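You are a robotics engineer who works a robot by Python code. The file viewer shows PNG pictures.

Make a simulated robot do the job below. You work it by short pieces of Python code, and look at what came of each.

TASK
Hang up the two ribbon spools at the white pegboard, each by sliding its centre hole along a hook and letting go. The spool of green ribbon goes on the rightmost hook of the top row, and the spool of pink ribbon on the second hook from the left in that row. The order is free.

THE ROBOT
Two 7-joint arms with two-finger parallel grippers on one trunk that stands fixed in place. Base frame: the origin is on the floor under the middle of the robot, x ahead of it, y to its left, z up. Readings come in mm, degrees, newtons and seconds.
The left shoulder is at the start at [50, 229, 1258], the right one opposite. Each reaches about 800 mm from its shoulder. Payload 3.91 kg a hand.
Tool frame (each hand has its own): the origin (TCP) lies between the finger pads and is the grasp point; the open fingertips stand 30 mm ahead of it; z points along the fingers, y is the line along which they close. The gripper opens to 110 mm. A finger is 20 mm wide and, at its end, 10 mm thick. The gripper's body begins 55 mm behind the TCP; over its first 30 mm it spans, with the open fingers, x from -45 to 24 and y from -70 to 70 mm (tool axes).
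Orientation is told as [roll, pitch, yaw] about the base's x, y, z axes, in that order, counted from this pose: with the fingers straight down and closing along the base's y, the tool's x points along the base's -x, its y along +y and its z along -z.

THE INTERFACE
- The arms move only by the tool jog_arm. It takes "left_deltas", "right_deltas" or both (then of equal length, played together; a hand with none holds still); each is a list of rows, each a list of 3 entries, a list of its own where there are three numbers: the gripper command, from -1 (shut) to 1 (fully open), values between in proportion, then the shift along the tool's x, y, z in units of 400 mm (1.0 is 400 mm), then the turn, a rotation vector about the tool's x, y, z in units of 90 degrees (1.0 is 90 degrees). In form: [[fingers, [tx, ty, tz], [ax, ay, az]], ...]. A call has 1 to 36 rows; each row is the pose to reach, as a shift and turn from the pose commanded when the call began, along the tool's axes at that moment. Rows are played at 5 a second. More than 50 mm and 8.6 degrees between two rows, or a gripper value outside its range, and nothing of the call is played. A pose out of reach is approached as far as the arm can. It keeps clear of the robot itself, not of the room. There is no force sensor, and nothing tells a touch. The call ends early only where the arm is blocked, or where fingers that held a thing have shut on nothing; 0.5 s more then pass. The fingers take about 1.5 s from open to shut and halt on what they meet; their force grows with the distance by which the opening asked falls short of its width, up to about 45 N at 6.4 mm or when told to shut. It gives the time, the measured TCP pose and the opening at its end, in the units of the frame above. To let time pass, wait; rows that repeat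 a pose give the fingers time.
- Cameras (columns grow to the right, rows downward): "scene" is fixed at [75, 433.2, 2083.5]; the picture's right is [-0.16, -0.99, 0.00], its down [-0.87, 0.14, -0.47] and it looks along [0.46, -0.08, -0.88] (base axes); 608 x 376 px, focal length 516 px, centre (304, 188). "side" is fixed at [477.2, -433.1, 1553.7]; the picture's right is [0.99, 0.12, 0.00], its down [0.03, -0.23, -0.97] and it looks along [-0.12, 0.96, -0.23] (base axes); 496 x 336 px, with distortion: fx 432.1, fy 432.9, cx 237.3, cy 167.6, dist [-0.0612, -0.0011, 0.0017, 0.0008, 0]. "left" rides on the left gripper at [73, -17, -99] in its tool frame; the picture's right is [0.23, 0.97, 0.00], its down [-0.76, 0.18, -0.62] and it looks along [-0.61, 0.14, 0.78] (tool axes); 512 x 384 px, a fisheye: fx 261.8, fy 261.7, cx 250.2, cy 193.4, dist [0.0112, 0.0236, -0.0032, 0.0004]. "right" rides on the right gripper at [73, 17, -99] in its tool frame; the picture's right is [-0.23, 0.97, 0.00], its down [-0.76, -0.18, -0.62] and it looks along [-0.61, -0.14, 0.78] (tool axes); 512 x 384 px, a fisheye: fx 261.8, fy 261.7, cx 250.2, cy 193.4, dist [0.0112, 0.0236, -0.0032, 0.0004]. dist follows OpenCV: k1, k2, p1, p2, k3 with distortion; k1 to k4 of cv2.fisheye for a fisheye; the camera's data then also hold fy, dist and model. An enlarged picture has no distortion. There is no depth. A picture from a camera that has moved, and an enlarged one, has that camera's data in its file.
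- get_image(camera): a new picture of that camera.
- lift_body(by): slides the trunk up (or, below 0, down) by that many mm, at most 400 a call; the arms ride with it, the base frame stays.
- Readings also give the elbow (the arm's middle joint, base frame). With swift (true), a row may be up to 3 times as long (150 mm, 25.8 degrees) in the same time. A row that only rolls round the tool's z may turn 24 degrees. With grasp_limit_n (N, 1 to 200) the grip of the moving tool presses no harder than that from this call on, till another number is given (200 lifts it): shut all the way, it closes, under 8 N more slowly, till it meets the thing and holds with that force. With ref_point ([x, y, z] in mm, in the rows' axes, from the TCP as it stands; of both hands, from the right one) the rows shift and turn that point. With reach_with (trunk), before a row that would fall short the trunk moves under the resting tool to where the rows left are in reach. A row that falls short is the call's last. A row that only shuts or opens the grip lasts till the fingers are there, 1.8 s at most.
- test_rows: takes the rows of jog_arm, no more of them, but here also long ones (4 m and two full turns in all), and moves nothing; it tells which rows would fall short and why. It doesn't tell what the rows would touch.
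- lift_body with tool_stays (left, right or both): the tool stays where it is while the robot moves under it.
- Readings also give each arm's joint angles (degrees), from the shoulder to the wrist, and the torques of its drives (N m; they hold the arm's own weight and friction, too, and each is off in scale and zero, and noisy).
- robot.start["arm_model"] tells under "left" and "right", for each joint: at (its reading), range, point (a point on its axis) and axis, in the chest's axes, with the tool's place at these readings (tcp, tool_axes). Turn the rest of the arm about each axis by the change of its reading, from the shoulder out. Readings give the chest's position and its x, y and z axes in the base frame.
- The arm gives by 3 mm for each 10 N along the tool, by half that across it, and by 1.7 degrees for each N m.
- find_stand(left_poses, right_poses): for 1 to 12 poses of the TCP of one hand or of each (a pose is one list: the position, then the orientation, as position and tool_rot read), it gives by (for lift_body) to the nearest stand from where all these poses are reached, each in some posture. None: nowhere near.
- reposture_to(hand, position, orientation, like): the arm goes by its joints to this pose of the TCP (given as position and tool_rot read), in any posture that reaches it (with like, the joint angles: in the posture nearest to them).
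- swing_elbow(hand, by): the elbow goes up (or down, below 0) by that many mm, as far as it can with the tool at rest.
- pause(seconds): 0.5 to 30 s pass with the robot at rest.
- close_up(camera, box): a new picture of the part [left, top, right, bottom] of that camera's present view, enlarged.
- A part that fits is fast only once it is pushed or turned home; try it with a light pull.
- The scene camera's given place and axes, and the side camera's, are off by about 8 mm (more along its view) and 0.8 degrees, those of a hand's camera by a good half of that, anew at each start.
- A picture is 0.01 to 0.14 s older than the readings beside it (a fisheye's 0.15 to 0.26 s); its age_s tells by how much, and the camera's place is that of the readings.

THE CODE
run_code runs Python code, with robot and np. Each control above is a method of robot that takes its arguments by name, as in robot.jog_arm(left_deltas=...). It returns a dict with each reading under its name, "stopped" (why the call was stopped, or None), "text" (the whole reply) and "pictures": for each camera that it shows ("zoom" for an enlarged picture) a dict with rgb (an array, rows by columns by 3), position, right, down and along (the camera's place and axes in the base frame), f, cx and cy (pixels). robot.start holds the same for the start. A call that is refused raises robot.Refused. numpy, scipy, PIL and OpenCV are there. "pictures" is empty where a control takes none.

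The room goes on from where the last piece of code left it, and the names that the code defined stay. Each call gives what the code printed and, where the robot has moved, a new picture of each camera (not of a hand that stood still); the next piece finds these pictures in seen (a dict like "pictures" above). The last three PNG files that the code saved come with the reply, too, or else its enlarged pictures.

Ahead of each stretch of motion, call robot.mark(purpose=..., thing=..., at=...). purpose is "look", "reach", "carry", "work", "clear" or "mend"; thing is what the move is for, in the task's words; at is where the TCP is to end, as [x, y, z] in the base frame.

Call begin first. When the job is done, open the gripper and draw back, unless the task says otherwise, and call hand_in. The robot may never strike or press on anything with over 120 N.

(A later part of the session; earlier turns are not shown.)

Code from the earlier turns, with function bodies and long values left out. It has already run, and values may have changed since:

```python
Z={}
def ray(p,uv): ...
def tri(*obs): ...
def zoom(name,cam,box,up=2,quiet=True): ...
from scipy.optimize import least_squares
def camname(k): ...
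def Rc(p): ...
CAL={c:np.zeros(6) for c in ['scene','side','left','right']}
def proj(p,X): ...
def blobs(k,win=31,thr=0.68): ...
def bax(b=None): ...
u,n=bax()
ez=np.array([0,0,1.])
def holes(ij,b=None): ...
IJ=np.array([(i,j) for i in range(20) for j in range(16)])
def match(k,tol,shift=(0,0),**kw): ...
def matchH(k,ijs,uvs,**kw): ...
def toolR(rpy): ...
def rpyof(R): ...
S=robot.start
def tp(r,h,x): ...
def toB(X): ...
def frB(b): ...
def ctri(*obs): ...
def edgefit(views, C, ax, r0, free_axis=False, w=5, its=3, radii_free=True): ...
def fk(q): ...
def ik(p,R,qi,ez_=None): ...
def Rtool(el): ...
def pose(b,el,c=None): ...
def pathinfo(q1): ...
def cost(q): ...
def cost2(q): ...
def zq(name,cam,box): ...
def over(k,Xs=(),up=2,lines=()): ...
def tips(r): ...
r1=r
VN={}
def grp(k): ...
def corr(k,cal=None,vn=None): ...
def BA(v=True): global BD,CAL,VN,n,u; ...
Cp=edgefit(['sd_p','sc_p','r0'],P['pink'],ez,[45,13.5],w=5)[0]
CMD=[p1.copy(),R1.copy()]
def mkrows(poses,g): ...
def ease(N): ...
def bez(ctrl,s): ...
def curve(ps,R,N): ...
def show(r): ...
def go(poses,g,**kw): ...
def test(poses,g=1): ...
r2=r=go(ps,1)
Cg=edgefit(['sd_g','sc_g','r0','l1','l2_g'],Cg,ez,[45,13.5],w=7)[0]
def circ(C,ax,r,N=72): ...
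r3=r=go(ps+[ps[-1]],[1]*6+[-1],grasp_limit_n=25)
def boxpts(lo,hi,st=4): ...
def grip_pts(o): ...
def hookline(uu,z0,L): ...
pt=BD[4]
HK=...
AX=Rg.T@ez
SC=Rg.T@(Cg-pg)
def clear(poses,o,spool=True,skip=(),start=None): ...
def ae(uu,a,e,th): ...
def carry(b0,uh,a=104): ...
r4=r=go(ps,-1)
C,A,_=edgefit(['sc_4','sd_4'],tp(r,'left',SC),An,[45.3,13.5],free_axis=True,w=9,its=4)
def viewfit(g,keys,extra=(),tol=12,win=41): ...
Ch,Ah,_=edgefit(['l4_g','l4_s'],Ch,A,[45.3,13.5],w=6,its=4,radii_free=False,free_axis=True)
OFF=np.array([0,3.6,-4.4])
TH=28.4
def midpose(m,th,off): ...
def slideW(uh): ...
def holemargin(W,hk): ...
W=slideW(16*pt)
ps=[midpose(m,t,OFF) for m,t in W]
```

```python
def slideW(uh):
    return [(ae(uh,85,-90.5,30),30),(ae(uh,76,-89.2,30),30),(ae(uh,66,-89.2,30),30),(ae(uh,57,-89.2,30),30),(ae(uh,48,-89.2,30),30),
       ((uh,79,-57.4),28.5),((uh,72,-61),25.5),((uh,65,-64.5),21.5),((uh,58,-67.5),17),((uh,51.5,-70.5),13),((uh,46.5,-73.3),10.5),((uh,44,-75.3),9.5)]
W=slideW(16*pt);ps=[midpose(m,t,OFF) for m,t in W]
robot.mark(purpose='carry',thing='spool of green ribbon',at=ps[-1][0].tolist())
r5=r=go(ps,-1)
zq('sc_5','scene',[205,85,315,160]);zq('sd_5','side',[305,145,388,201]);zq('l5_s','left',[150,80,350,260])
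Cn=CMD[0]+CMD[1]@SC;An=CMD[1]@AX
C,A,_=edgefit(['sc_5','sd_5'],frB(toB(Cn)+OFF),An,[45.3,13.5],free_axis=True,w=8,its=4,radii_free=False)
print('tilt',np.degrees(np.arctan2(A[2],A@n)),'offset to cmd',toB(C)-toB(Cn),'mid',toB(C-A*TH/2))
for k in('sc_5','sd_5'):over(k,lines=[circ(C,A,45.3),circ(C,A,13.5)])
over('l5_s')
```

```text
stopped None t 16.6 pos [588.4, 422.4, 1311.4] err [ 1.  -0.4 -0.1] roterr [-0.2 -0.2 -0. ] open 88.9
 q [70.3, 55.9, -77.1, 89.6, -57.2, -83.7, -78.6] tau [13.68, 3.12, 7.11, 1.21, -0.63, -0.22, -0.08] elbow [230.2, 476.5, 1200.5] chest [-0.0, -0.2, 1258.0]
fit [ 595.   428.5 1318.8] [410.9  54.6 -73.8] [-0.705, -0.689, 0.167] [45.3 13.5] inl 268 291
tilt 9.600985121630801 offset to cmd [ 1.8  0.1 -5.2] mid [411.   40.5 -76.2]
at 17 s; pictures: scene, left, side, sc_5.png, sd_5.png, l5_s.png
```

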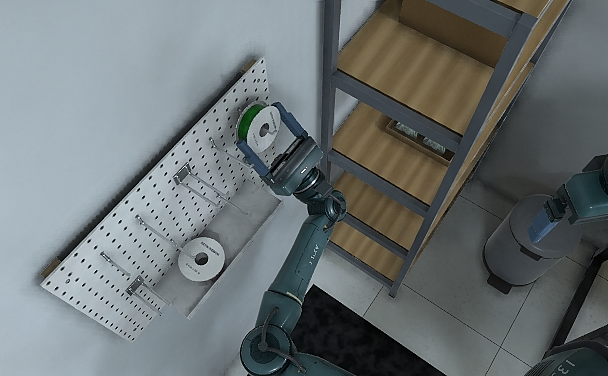

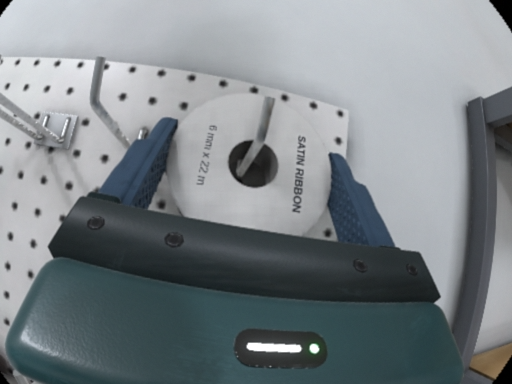

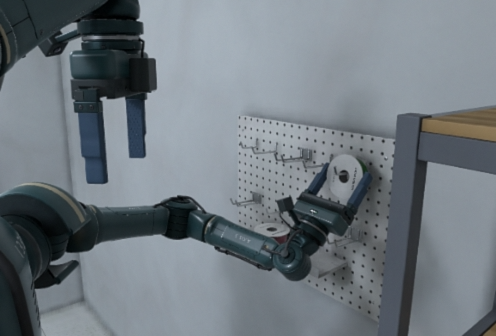

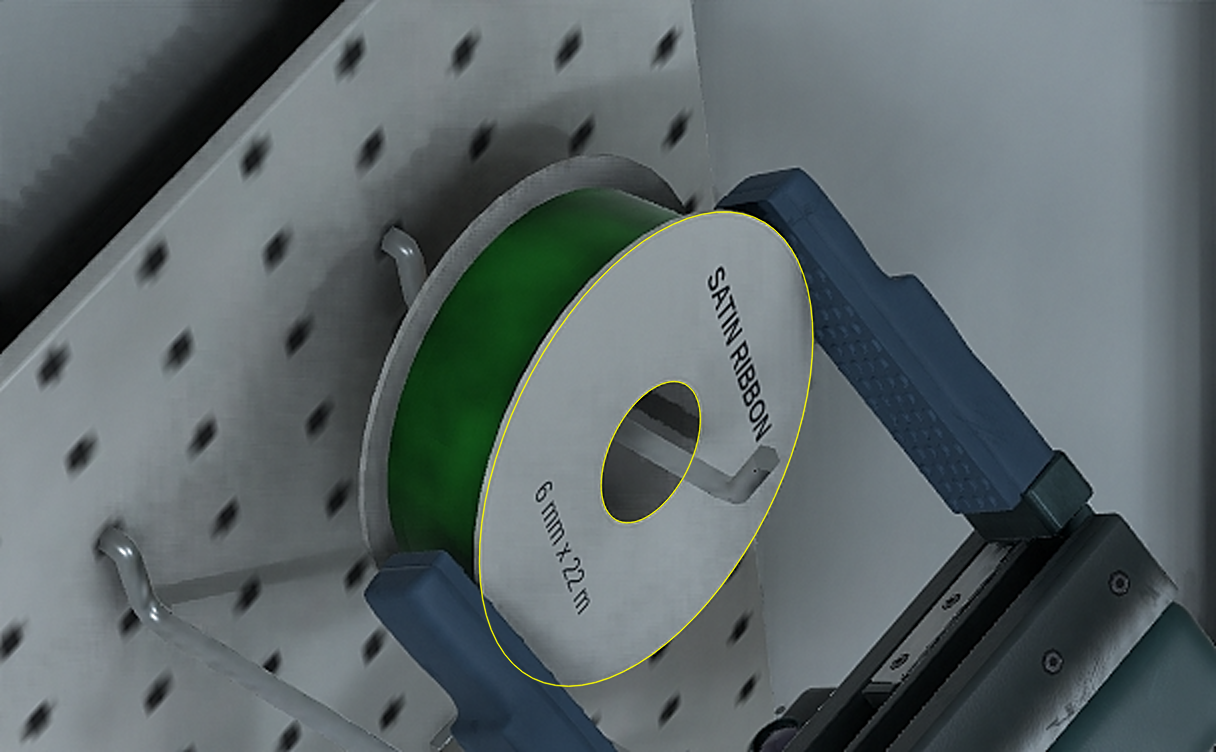

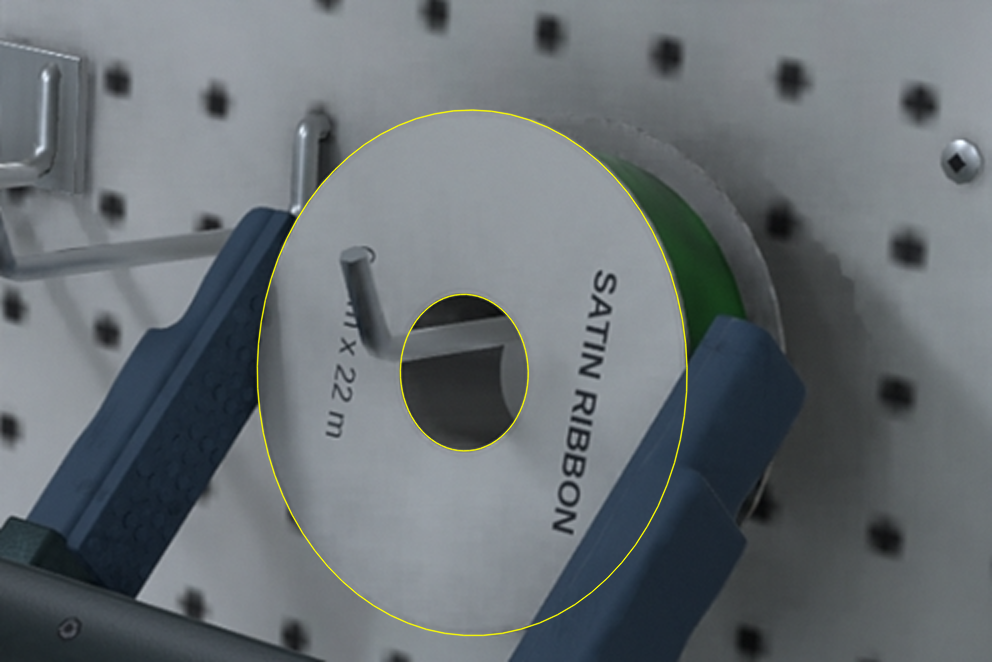

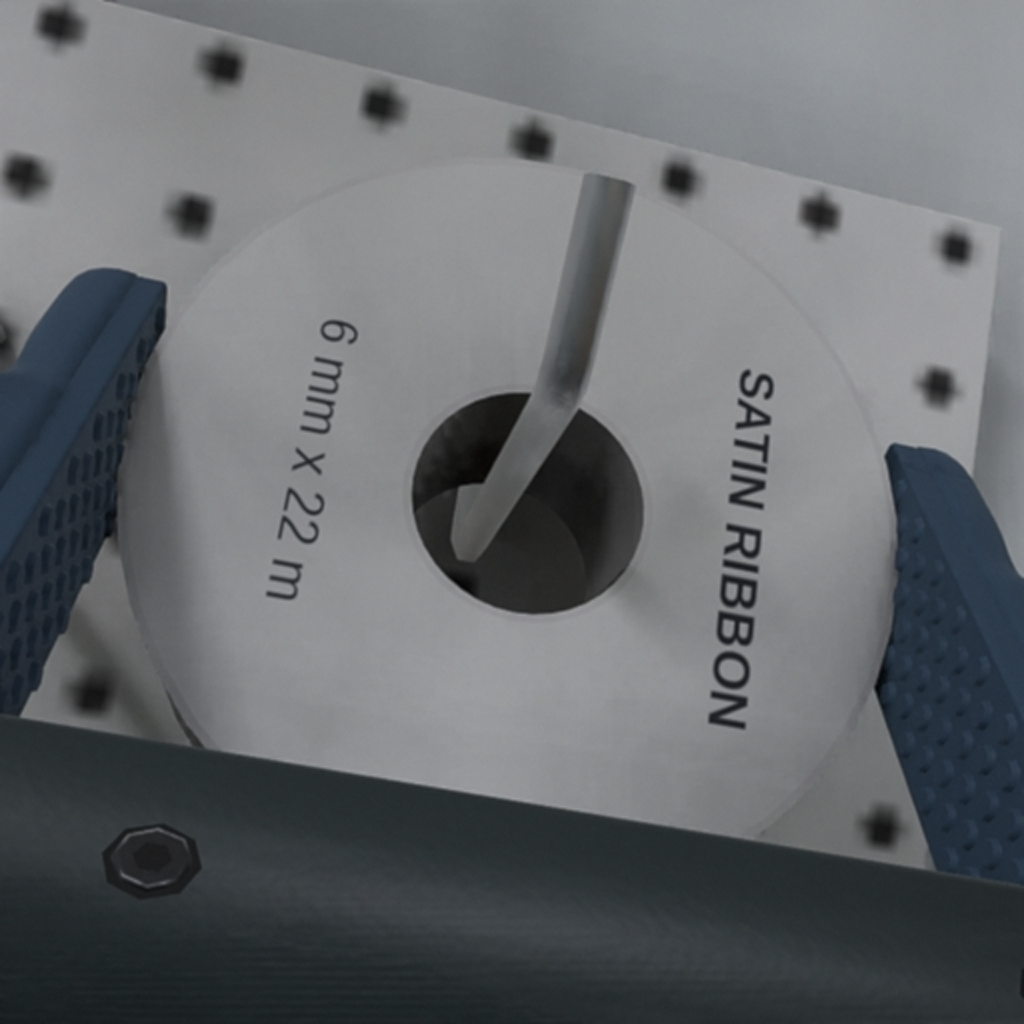

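```python
Cp=edgefit(['sd_p','sc_p','r0'],Cp,ez,[45.3,13.5],w=5)[0]
HK['G']=toB(np.concatenate([circ(C-A*d,A,42.8,120) for d in(0,7,14,21,28)]))
pp,Rg=pose(toB(Cp)+[0,0,-.7],-35);preP=pp+60*n+27*ez
b0=toB(CMD[0]);b3=toB(preP)
def back():
    L=[(frB(b0+d),Rtool(45.5)) for d in[(0,0,0),(0,8,-3),(0,26,-10),(0,50,-19)]]
    b1=b0+(0,50,-19);N=14
    for t in np.arange(1,N+1)/N:
        s=.3*t+.7*np.sin(t*np.pi/2);w=.35*t+.65*(3*t*t-2*t**3)
        L.append((frB(bez([b1,b1+(-5,55,-22),b3+(10,60,25),b3],s)),Rtool(45.5-80.5*w)))
    return L
ps=back();clear(ps,104);t=test(ps+[(pp,Rg)])
```

```text
fit [ 444.8  587.  1133.3] [ 192.6   49.3 -259.4] [-0.0, -0.0, 1.0] [45.3 13.5] inl 455 508
[(('spool', 'G'), (-2.4, 0)), (('spool', 'h5'), (-1.6, 3)), (('finger', 'G'), (5.3, 1)), (('finger', 'h4'), (7.8, 0)), (('spool', 'lip'), (12.7, 17)), (('spool', 'lP'), (17.2, 17)), (('spool', 'board'), (18.9, 0)), (('body', 'lRa'), (23.5, 0)), (('body', 'lRb'), (23.5, 0)), (('finger', 'lip'), (24.2, 17))]
steps [(0, 0.0), (9, 0.0), (19, 0.0), (26, 0.0), (19, 2.8), (23, 4.1), (28, 5.3), (30, 6.2), (31, 6.9), (30, 7.4), (27, 7.6), (23, 7.6), (19, 7.4), (15, 6.9), (12, 6.2), (9, 5.3), (7, 4.1), (5, 2.8)]
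every row is in reach
at 17 s; pictures: scene, side
```

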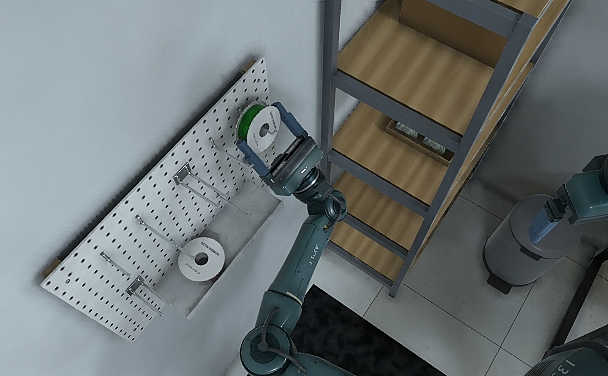

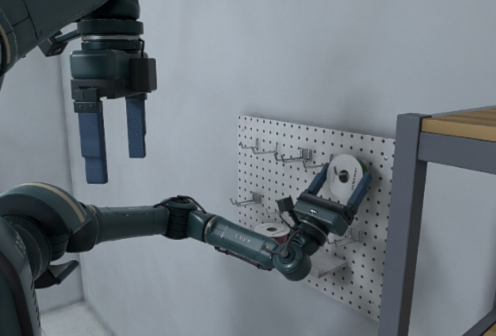

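```python
robot.mark(purpose='clear',thing='spool of green ribbon',at=ps[3][0].tolist())
r=go(ps[:4],0.89)
if not r['stopped']:
    robot.mark(purpose='reach',thing='spool of pink ribbon',at=pp.tolist())
    r6=r=go(ps[4:],[.89,.89]+[1]*12)
```

```text
stopped None t 18.1 pos [551.6, 388.9, 1291.2] err [-0.4  1.3 -1.3] roterr [-0.1 -0.4 -0. ] open 103.8
 q [68.4, 57.6, -80.0, 100.1, -57.9, -92.0, -83.6] tau [12.39, 2.53, 6.7, 0.83, -0.79, -0.15, -0.04] elbow [220.4, 481.7, 1193.2] chest [-0.5, 0.6, 1256.6]
stopped None t 21.4 pos [391.3, 533.1, 1168.7] err [-1.  -1.7  1.2] roterr [-0.1  0.3  0. ] open 109.9
 q [66.7, 103.9, -66.2, 128.2, 40.7, -72.3, -99.5] tau [4.08, 5.15, 6.38, -1.1, -0.81, 0.24, -0.08] elbow [0.7, 534.5, 1287.3] chest [-0.4, 0.1, 1258.7]
at 21 s; pictures: scene, left, side
```

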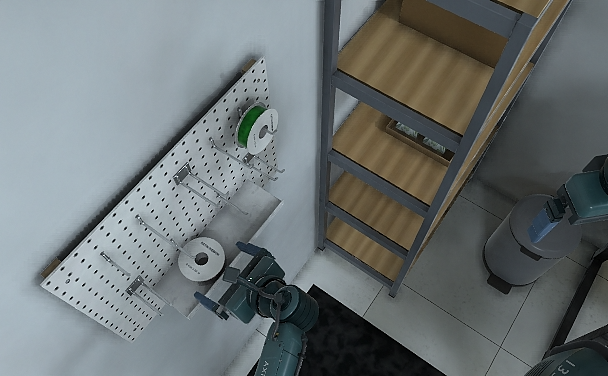

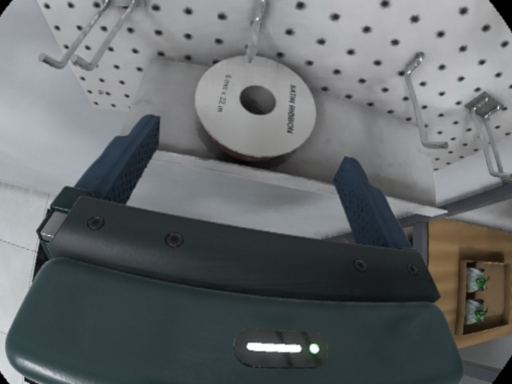

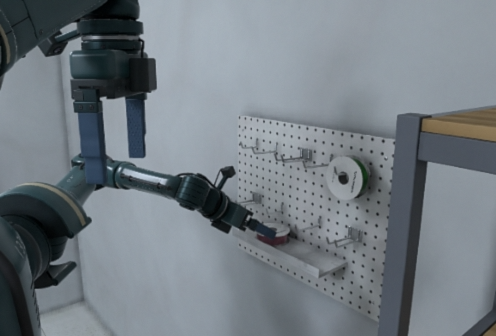

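```python
zq('l6_p','left',[185,40,325,175])
Cp6=edgefit(['l6_p'],Cp,ez,[45.3,13.5],w=10,its=4,radii_free=False)[0]
print('rel tool now',toB(Cp6)-toB(r6['left_position']),'green was',toB(Cg)-toB(r2['left_position']))
pp,Rg=pose(toB(Cp6)+[0,0,-.7],-35)
zq('sc_6','scene',[160,230,300,317]);over('sc_6',[tips(r6)])
cp=carry(toB(Cp6),6*pt);Wp=slideW(6*pt)
clear(cp,89,start=(pp,Rg));clear([midpose(m,t,0) for m,t in Wp],104,skip=('h2',),start=cp[-1])
t=test([(pp,Rg)]+cp+[midpose(m,t,OFF) for m,t in Wp])
```

```text
fit [ 446.   586.8 1133. ] [ 193.5   48.6 -259.7] [-0.0, 0.0, 1.0] [45.3 13.5] inl 157 168
rel tool now [  0.5 -76.7 -35.7] green was [ -0.6 -74.9 -34.3]
[(('spool', 'lip'), (0.2, 1)), (('spool', 'board'), (3.3, 2)), (('spool', 'lP'), (8.9, 4)), (('spool', 'h2'), (19.5, 14)), (('finger', 'lip'), (22.5, 6))]
steps [(4, 0.0), (8, 0.0), (8, 0.0), (5, 0.0), (11, 0.0), (26, 0.0), (30, 0.0), (23, 2.5), (24, 3.9), (27, 5.0), (29, 5.8), (28, 6.3), (26, 6.6), (22, 6.6), (18, 6.3), (14, 5.8), (10, 5.0), (7, 3.9), (5, 2.5)]
[(('finger', 'h1'), (12.7, 11)), (('finger', 'h3a'), (21.1, 10)), (('spool', 'board'), (22.5, 11))]
steps [(5, 0.0), (9, 0.0), (10, 0.0), (9, 0.0), (9, 0.0), (9, 1.5), (9, 3.0), (9, 4.0), (9, 4.5), (8, 4.0), (7, 2.5), (4, 1.0)]
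left hand would fall short: row 12, 13, 14, 15, 16 (row 12: joint 4 at its end (1 is at the shoulder); short by 16.0 mm and 3.0 degrees; another posture of the arm reaches the last pose; with reach_with the robot looks for a place from which the rows are in reach)
at 21 s; pictures: scene, side, sc_6.png
```

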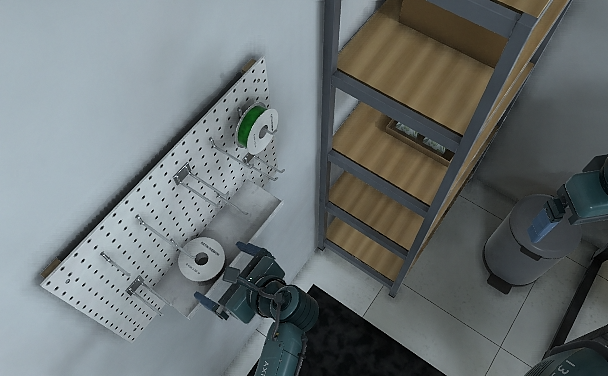

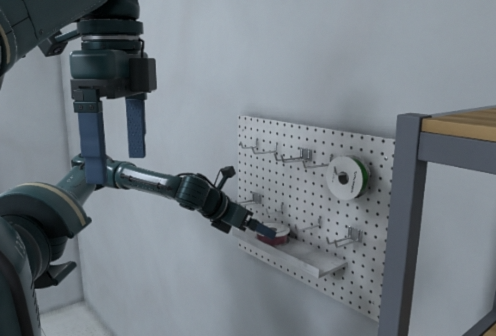

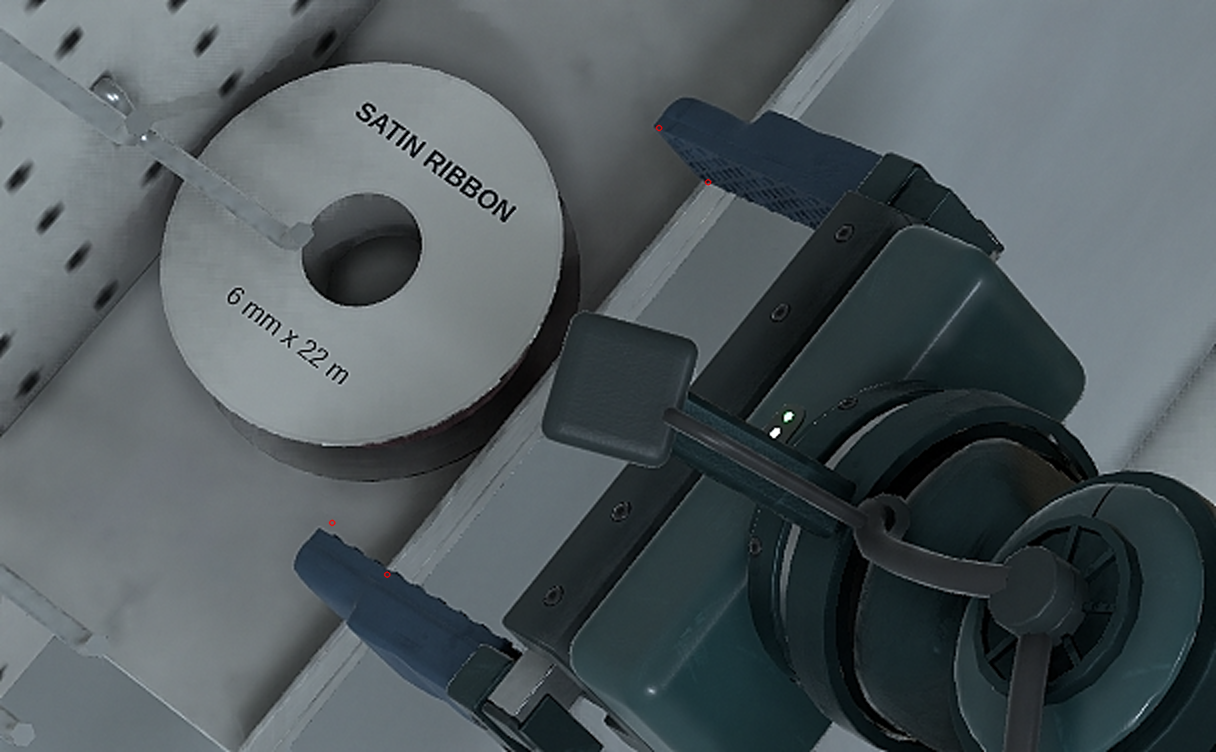

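```python
def carryP(b0):
    L=[pose(b0+d,-35,SC) for d in [(0,0,4),(0,0,12),(0,0,20),(0,1,24.5),(0,12,25.5),(0,36,26),(0,60,28)]]
    uh=6*pt;e=ae(uh,104,-89.25,30)-np.array([0,1,-4])
    T=[(.04,123,-220,-31.5),(.12,127,-203,-25.5),(.22,127,-187,-18.5),(.34,125,-172,-11),(.47,124,-158,-3.5),(.6,124,-144,4),(.72,127,-130,11),(.83,134,-114,17.5),(.92,142,-96,22.5),(.98,146,-75,25),(1,145,-54,25),(1,141,-37,25),(1,136.5,-26,25),(1,e[1],e[2],25)]
    return L+[pose((b0[0]+(uh-b0[0])*s,a,z),el,SC) for s,a,z,el in T]
cp=carryP(toB(Cp6));clear(cp,89,start=(pp,Rg))
q=np.array(r6['left_joint angles'])
for p,R in [(pp,Rg)]+cp+[midpose(m,t,OFF) for m,t in Wp][::3]:
    q,e=ik(p,R,q);print(q,round(e,1))
t=test([(pp,Rg)]+cp+[midpose(m,t,OFF) for m,t in Wp])
```

```text
[(('spool', 'lip'), (0.2, 1)), (('spool', 'board'), (3.3, 2)), (('spool', 'lP'), (8.9, 4)), (('spool', 'h2'), (13.0, 16)), (('finger', 'lip'), (23.0, 6))]
steps [(4, 0.0), (8, 0.0), (8, 0.0), (5, 0.0), (11, 0.0), (24, 0.0), (24, 0.0), (18, 3.5), (16, 6.0), (15, 7.0), (14, 7.5), (13, 7.5), (13, 7.5), (13, 7.0), (16, 6.5), (19, 5.0), (21, 2.5), (21, 0.0), (17, 0.0), (12, 0.0), (5, 0.0)]
[  64.6   97.1  -68.3  113.9   38.1  -64.8 -102.9] 0.0
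[  64.9   97.   -67.9  114.    38.6  -65.3 -103.5] 0.0
[  65.6   97.1  -66.9  113.9   39.8  -66.2 -104.8] 0.0
[  66.2   97.1  -66.   113.9   40.8  -67.  -106.1] 0.0
[  66.6   97.2  -65.5  114.1   41.4  -67.6 -106.7] 0.0
[  66.6   98.4  -65.6  116.6   41.4  -68.5 -105.5] 0.0
[  66.7  100.9  -66.   122.    41.1  -70.4 -102.7] 0.0
[  67.   103.2  -66.   127.3   41.2  -72.5 -100.3] 0.0
[ 67.4 105.4 -66.3 131.8  37.8 -73.6 -97.3] 0.0
[ 67.7 107.4 -67.1 134.8  31.2 -73.5 -94. ] 0.0
[ 67.7 109.  -69.1 136.9  22.4 -73.  -90. ] 0.0
[ 67.4 110.3 -71.8 137.9  12.  -72.5 -85.3] 0.0
[ 67.  111.2 -74.9 138.4   1.1 -72.6 -80.3] 0.0
[ 66.5 111.8 -77.9 138.1  -9.7 -73.7 -75.4] 0.0
[ 66.1 112.2 -80.4 137.7 -19.3 -75.5 -71.2] 0.0
[ 65.9 112.8 -82.1 137.7 -27.2 -77.7 -68.2] 0.0
[ 66.2 113.8 -82.3 138.1 -31.9 -79.1 -66.9] 0.0
[ 67.2 115.2 -80.3 138.5 -32.  -78.1 -67.7] 0.0
[ 68.5 116.2 -76.3 138.6 -27.7 -75.3 -70.4] 0.0
[ 69.5 116.4 -72.9 137.7 -24.1 -73.  -72.9] 0.0
[ 70.  116.1 -70.7 136.6 -21.9 -71.4 -74.5] 0.0
[ 70.2 115.8 -69.7 136.  -20.9 -70.7 -75.2] 0.0
[ 69.9 115.1 -70.3 134.8 -21.8 -70.4 -74.6] 0.0
[ 68.9 112.1 -72.2 129.7 -25.  -69.1 -72. ] 0.0
[ 67.1 108.1 -75.9 123.3 -34.8 -70.7 -65.5] 0.0
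[ 63.9 100.8 -80.3 111.5 -52.4 -78.2 -54.4] 0.0
every row is in reach
at 21 s; pictures: scene, side
```

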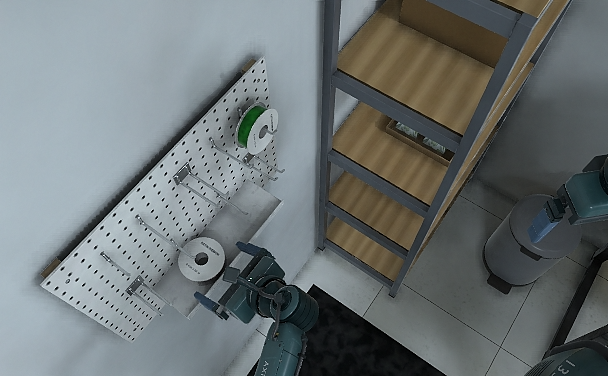

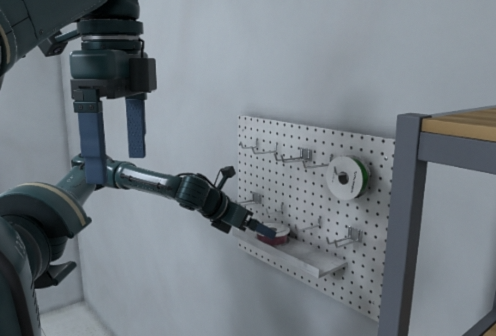

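```python
robot.mark(purpose='reach',thing='spool of pink ribbon',at=pp.tolist())
ps=curve([pp],Rg,6)
r7=r=go(ps+[ps[-1]],[1]*6+[-1],grasp_limit_n=25)
zq('l7_p','left',[150,80,350,260]);over('l7_p',[tips(r)],lines=[circ(Cp6,ez,45.2),circ(Cp6,ez,13.5)])
```

```text
stopped None t 24.3 pos [436.4, 575.6, 1139.2] err [ 0.3 -1.4 -1. ] roterr [-0.1  0.2  0. ] open 89.3
 q [63.6, 97.2, -67.8, 114.7, 37.5, -65.0, -101.9] tau [6.17, 5.73, 7.09, -0.28, -0.76, 0.16, -0.06] elbow [33.9, 537.0, 1273.7] chest [-0.3, 0.1, 1258.7]
at 24 s; pictures: scene, left, side, l7_p.png
```

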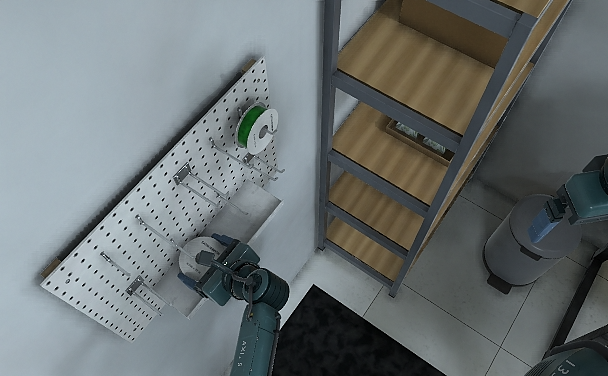

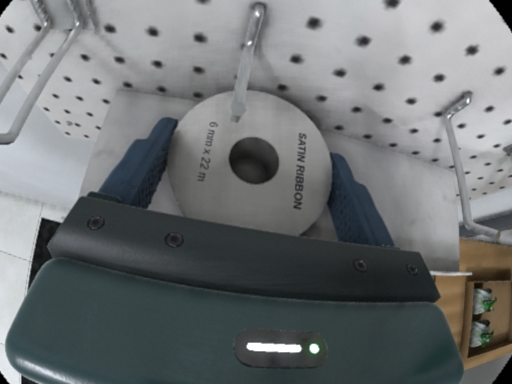

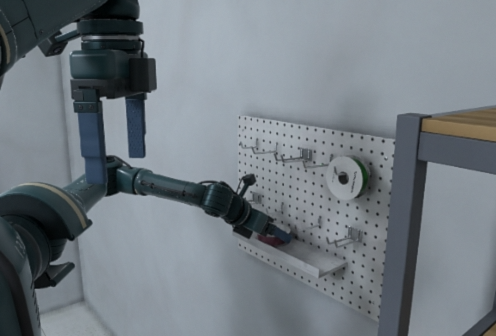

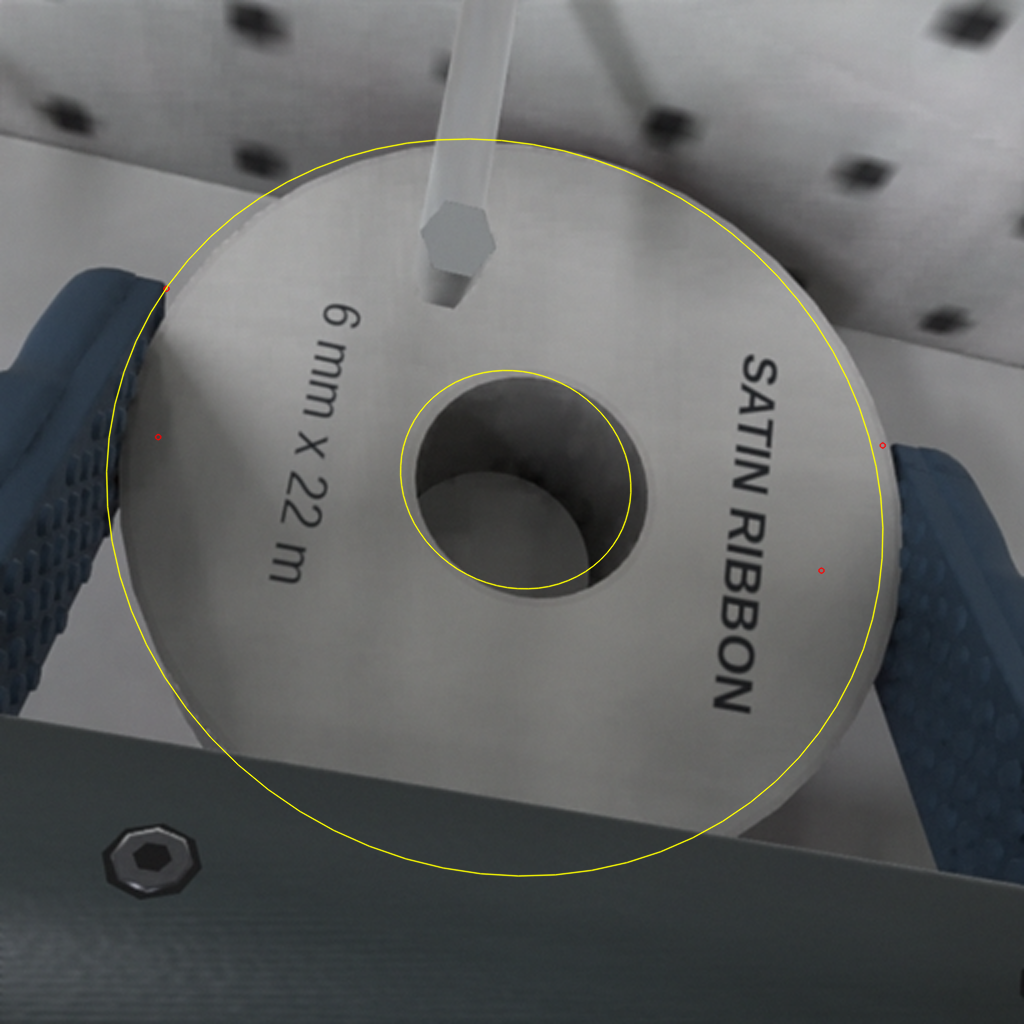

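```python
robot.mark(purpose='carry',thing='spool of pink ribbon',at=midpose(*Wp[-1],OFF)[0].tolist())
cp[-1]=(cp[-1][0]-1.5*ez,cp[-1][1]);cp[-2]=(cp[-2][0]-1*ez,cp[-2][1])
r8=r=go(cp,-1)
zq('sc_8','scene',[125,200,245,275]);zq('sd_8','side',[205,118,288,174]);zq('l8_g','left',[210,117,296,203])
Cn=CMD[0]+CMD[1]@SC;An=CMD[1]@AX;print('cmd',toB(Cn),'read',toB(tp(r,'left',SC)))
C,A,_=edgefit(['sc_8','sd_8'],tp(r,'left',SC),An,[45.3,13.5],free_axis=True,w=10,its=4,radii_free=False)
print('axis B',(A@u).round(3),np.degrees(np.arctan2(A[2],A@n)),'offset to cmd',toB(C)-toB(Cn))
for k in('sc_8','sd_8','l8_g'):over(k,lines=[circ(C,A,45.3),circ(C,A,13.5),circ(C-28.4*A,A,13.5),frB(HK['h2'])])
```

```text
stopped None t 28.9 pos [346.7, 547.6, 1360.5] err [-1.6  2.  -0.9] roterr [-0.3 -0.1 -0.2] open 89.3
 q [68.7, 116.6, -69.4, 136.3, -21.6, -70.8, -73.6] tau [1.38, 3.98, 6.27, -1.19, -0.94, -0.34, -0.04] elbow [-63.3, 514.7, 1305.3] chest [-0.2, 0.9, 1256.7]
cmd [153.4 133.7 -22.8] read [150.9 133.4 -23.7]
fit [ 354.7  555.9 1367.4] [151.1 135.1 -25.3] [-0.618, -0.605, 0.502] [45.3 13.5] inl 278 296
axis B -0.007 30.130726132818022 offset to cmd [-2.3  1.4 -2.5]
at 29 s; pictures: scene, left, side, sc_8.png, sd_8.png, l8_g.png
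```

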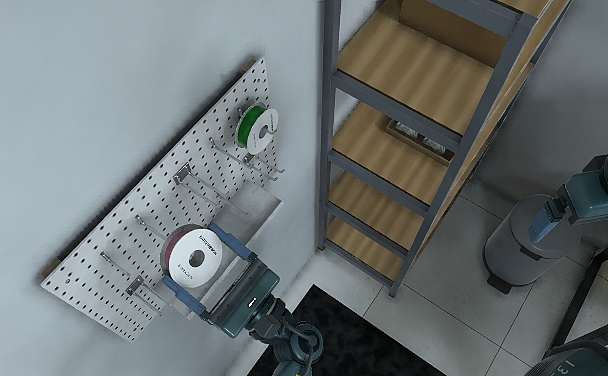

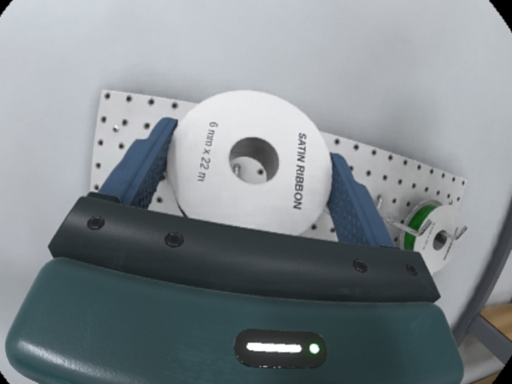

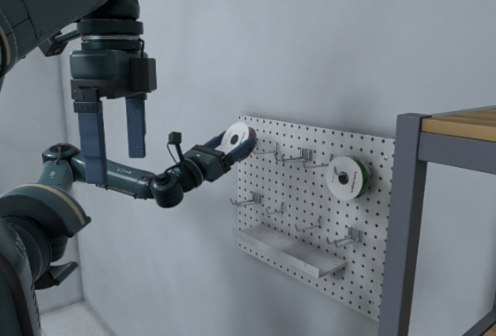

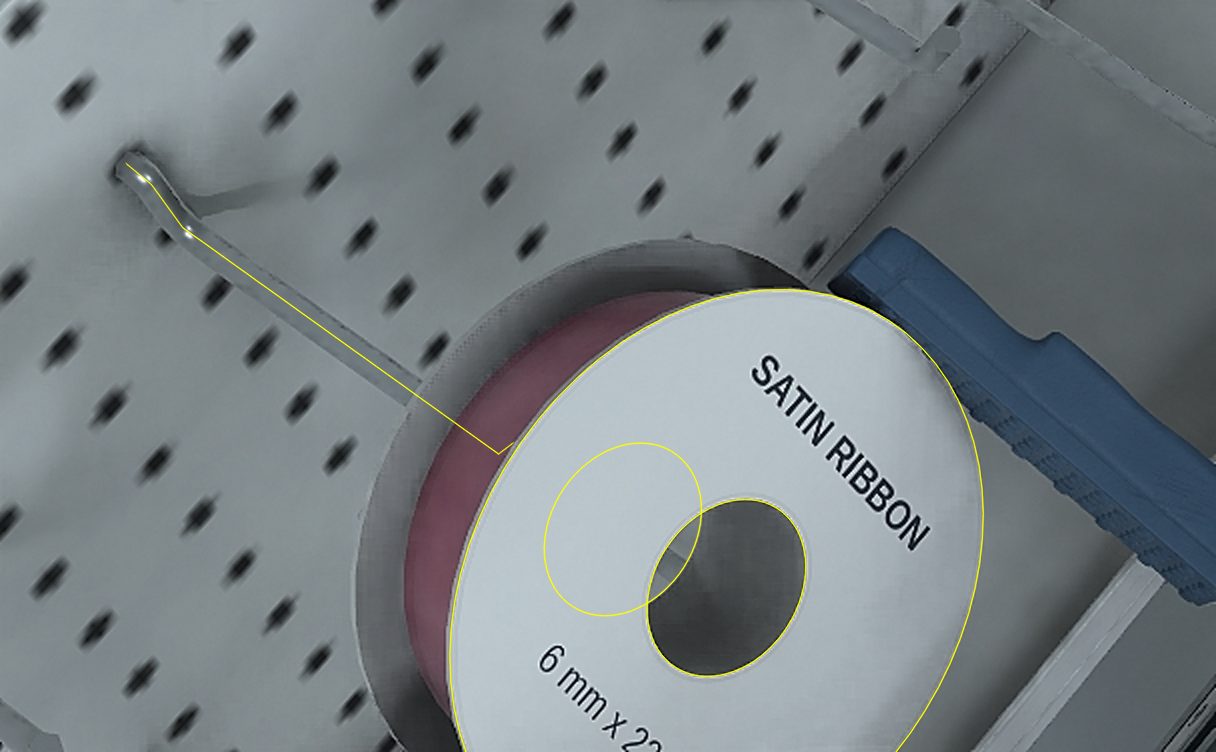

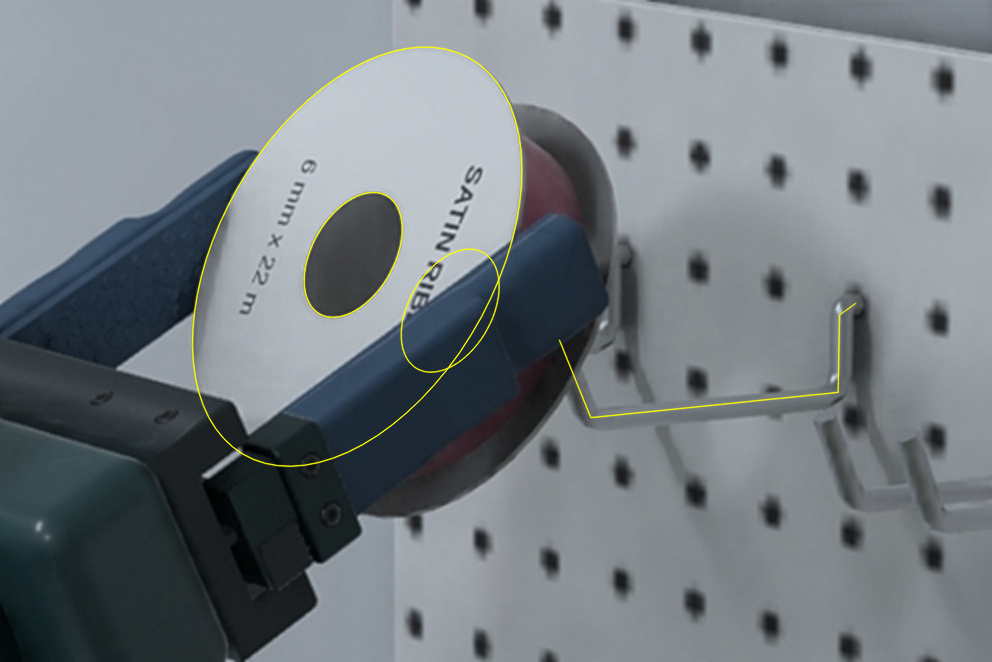

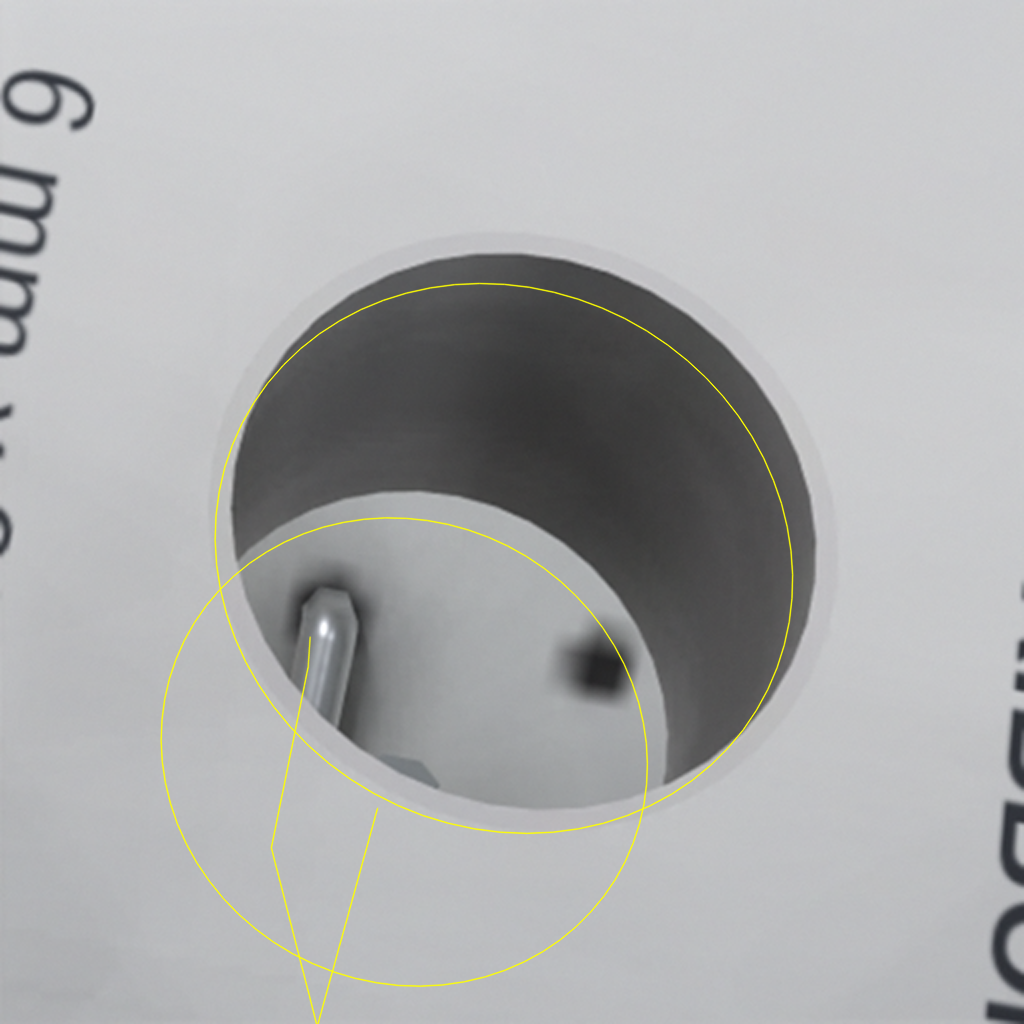

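```python
OFFp=np.array([-1.6,.6,-2.6]);Wp=slideW(6*pt);Wp[0]=(ae(6*pt,85,-89.3,30),30)
ps=[midpose(m,t,OFFp) for m,t in Wp]
robot.mark(purpose='carry',thing='spool of pink ribbon',at=ps[-1][0].tolist())
r9=r=go(ps,-1)
zq('sc_9','scene',[100,195,220,272]);zq('sd_9','side',[222,130,305,186])
Cn=CMD[0]+CMD[1]@SC;An=CMD[1]@AX
C,A,_=edgefit(['sc_9','sd_9'],frB(toB(Cn)+OFFp),An,[45.3,13.5],free_axis=True,w=8,its=4,radii_free=False)
print('tilt',np.degrees(np.arctan2(A[2],A@n)),'offset to cmd',toB(C)-toB(Cn),'mid',toB(C-A*TH/2))
for k in('sc_9','sd_9'):over(k,lines=[circ(C,A,45.3),circ(C,A,13.5)])
```

```text
stopped None t 31.8 pos [406.2, 600.6, 1309.4] err [-0.  -0.3 -0.3] roterr [ 0.1  0.3 -0.1] open 89.3
 q [61.6, 98.2, -80.5, 107.8, -56.6, -81.7, -51.6] tau [5.4, 6.91, 7.19, 0.04, -0.51, -0.46, -0.09] elbow [31.7, 543.1, 1270.0] chest [-0.3, 0.9, 1256.7]
fit [ 412.5  608.2 1318.6] [154.7  57.2 -74. ] [-0.701, -0.694, 0.165] [45.3 13.5] inl 279 297
tilt 9.48520796182445 offset to cmd [-0.3 -0.2 -3.7] mid [154.8  43.2 -76.4]
at 32 s; pictures: scene, left, side, sc_9.png, sd_9.png
```

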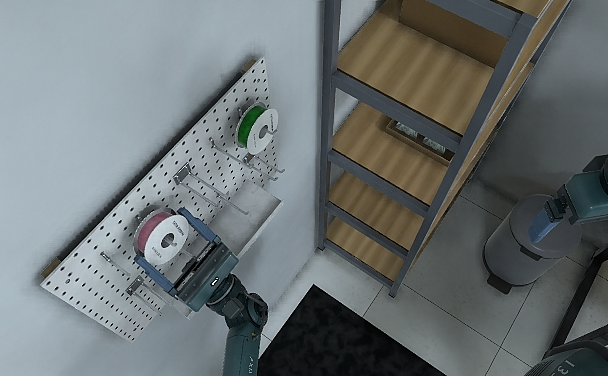

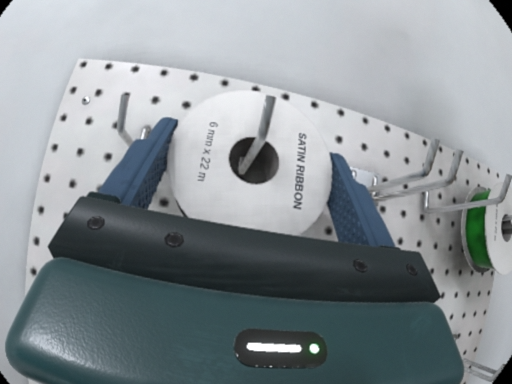

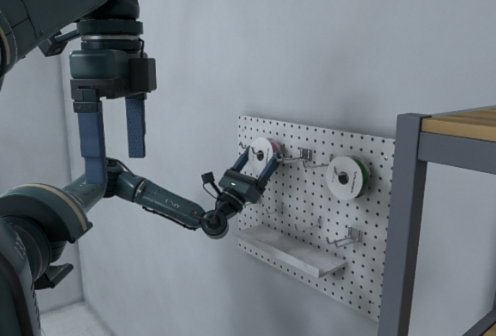

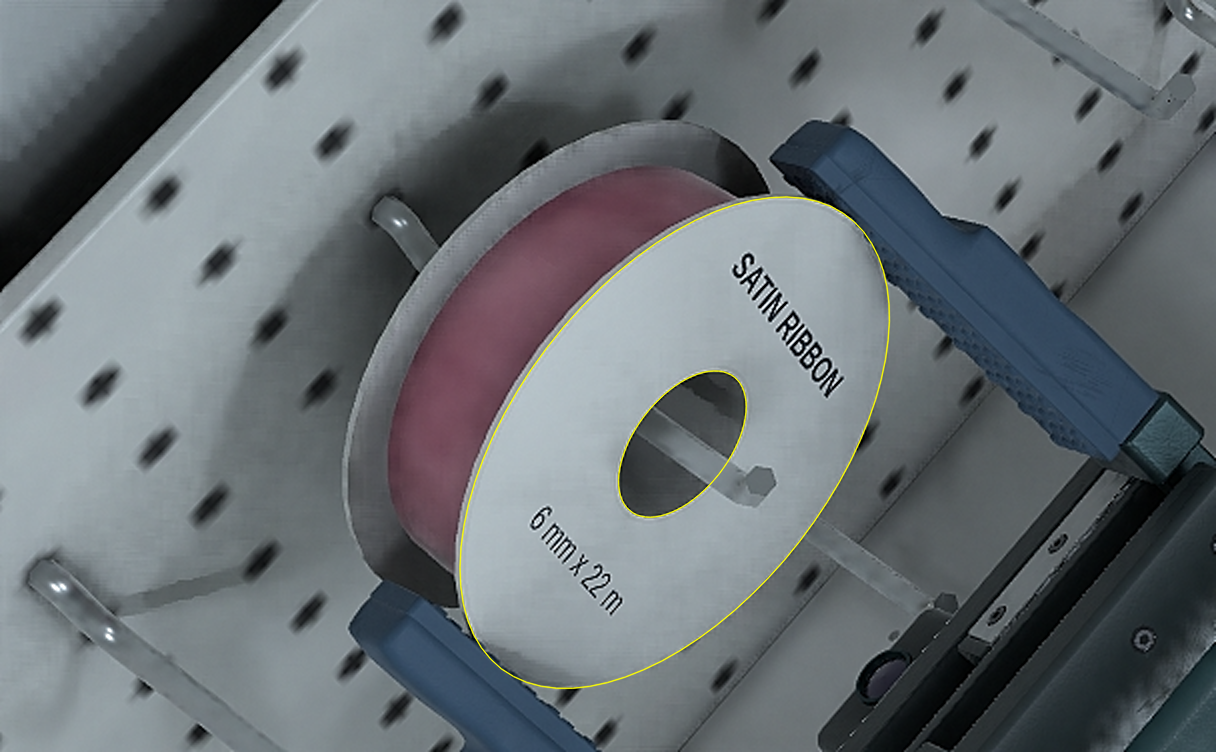

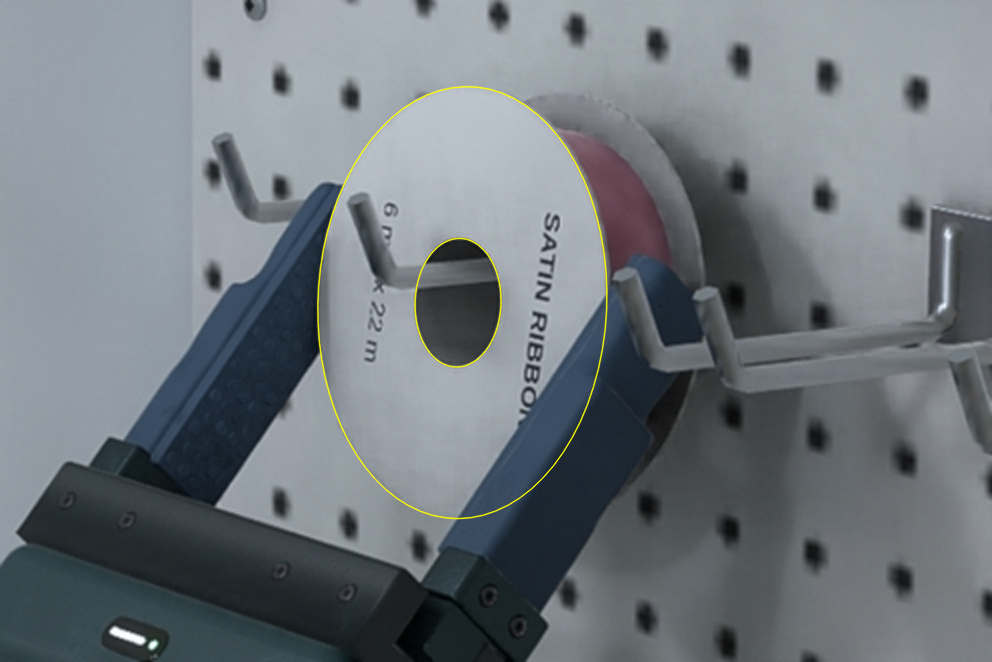

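```python
HK['P']=toB(np.concatenate([circ(C-A*d,A,42.8,120) for d in(0,7,14,21,28)]))
b0=toB(CMD[0])
ps=[(frB(b0+d),Rtool(45.5)) for d in[(0,0,0),(0,8,-3),(0,26,-11),(0,50,-22),(0,78,-36),(0,104,-50),(0,123,-60),(0,132,-65)]]
clear(ps,104,spool=False);t=test(ps)
assert t['text'].startswith('every row')
robot.mark(purpose='clear',thing='spool of pink ribbon',at=ps[-1][0].tolist())
r=go(ps,[.89]*5+[1]*3)
zq('sd_e','side',[228,120,378,220]);zq('sc_e','scene',[90,90,330,280]);over('sd_e');over('sc_e')
for uu in(6*pt,16*pt):
    Ce,Ae,_=edgefit(['sc_e','sd_e'],frB((uu,56,-78)),n*.998+ez*.056,[45.3,13.5],free_axis=True,w=4,its=4,radii_free=False)
```

```text
[(('finger', 'P'), (5.9, 2)), (('finger', 'h1'), (14.3, 1)), (('finger', 'h3a'), (19.6, 0))]
steps [(0, 0.0), (9, 0.0), (20, 0.0), (26, 0.0), (31, 0.0), (30, 0.0), (21, 0.0), (10, 0.0)]
every row is in reach
stopped None t 34.0 pos [310.5, 506.2, 1245.4] err [-2.1 -1.6  0.7] roterr [-0.2  0.  -0.1] open 110.3
 q [51.8, 103.4, -93.0, 131.2, -66.2, -108.0, -57.6] tau [3.2, 6.59, 4.96, 0.81, -0.62, -0.36, -0.07] elbow [7.4, 535.0, 1290.6] chest [-0.4, 0.8, 1256.7]
fit [ 412.6  609.7 1314.8] [153.7  56.1 -77.8] [-0.69, -0.721, 0.061] [45.3 13.5] inl 324 352
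fit [ 594.4  430.7 1314.7] [408.9  53.4 -78. ] [-0.691, -0.719, 0.062] [45.3 13.5] inl 311 349
at 34 s; pictures: scene, left, side, sd_e.png, sc_e.png
```

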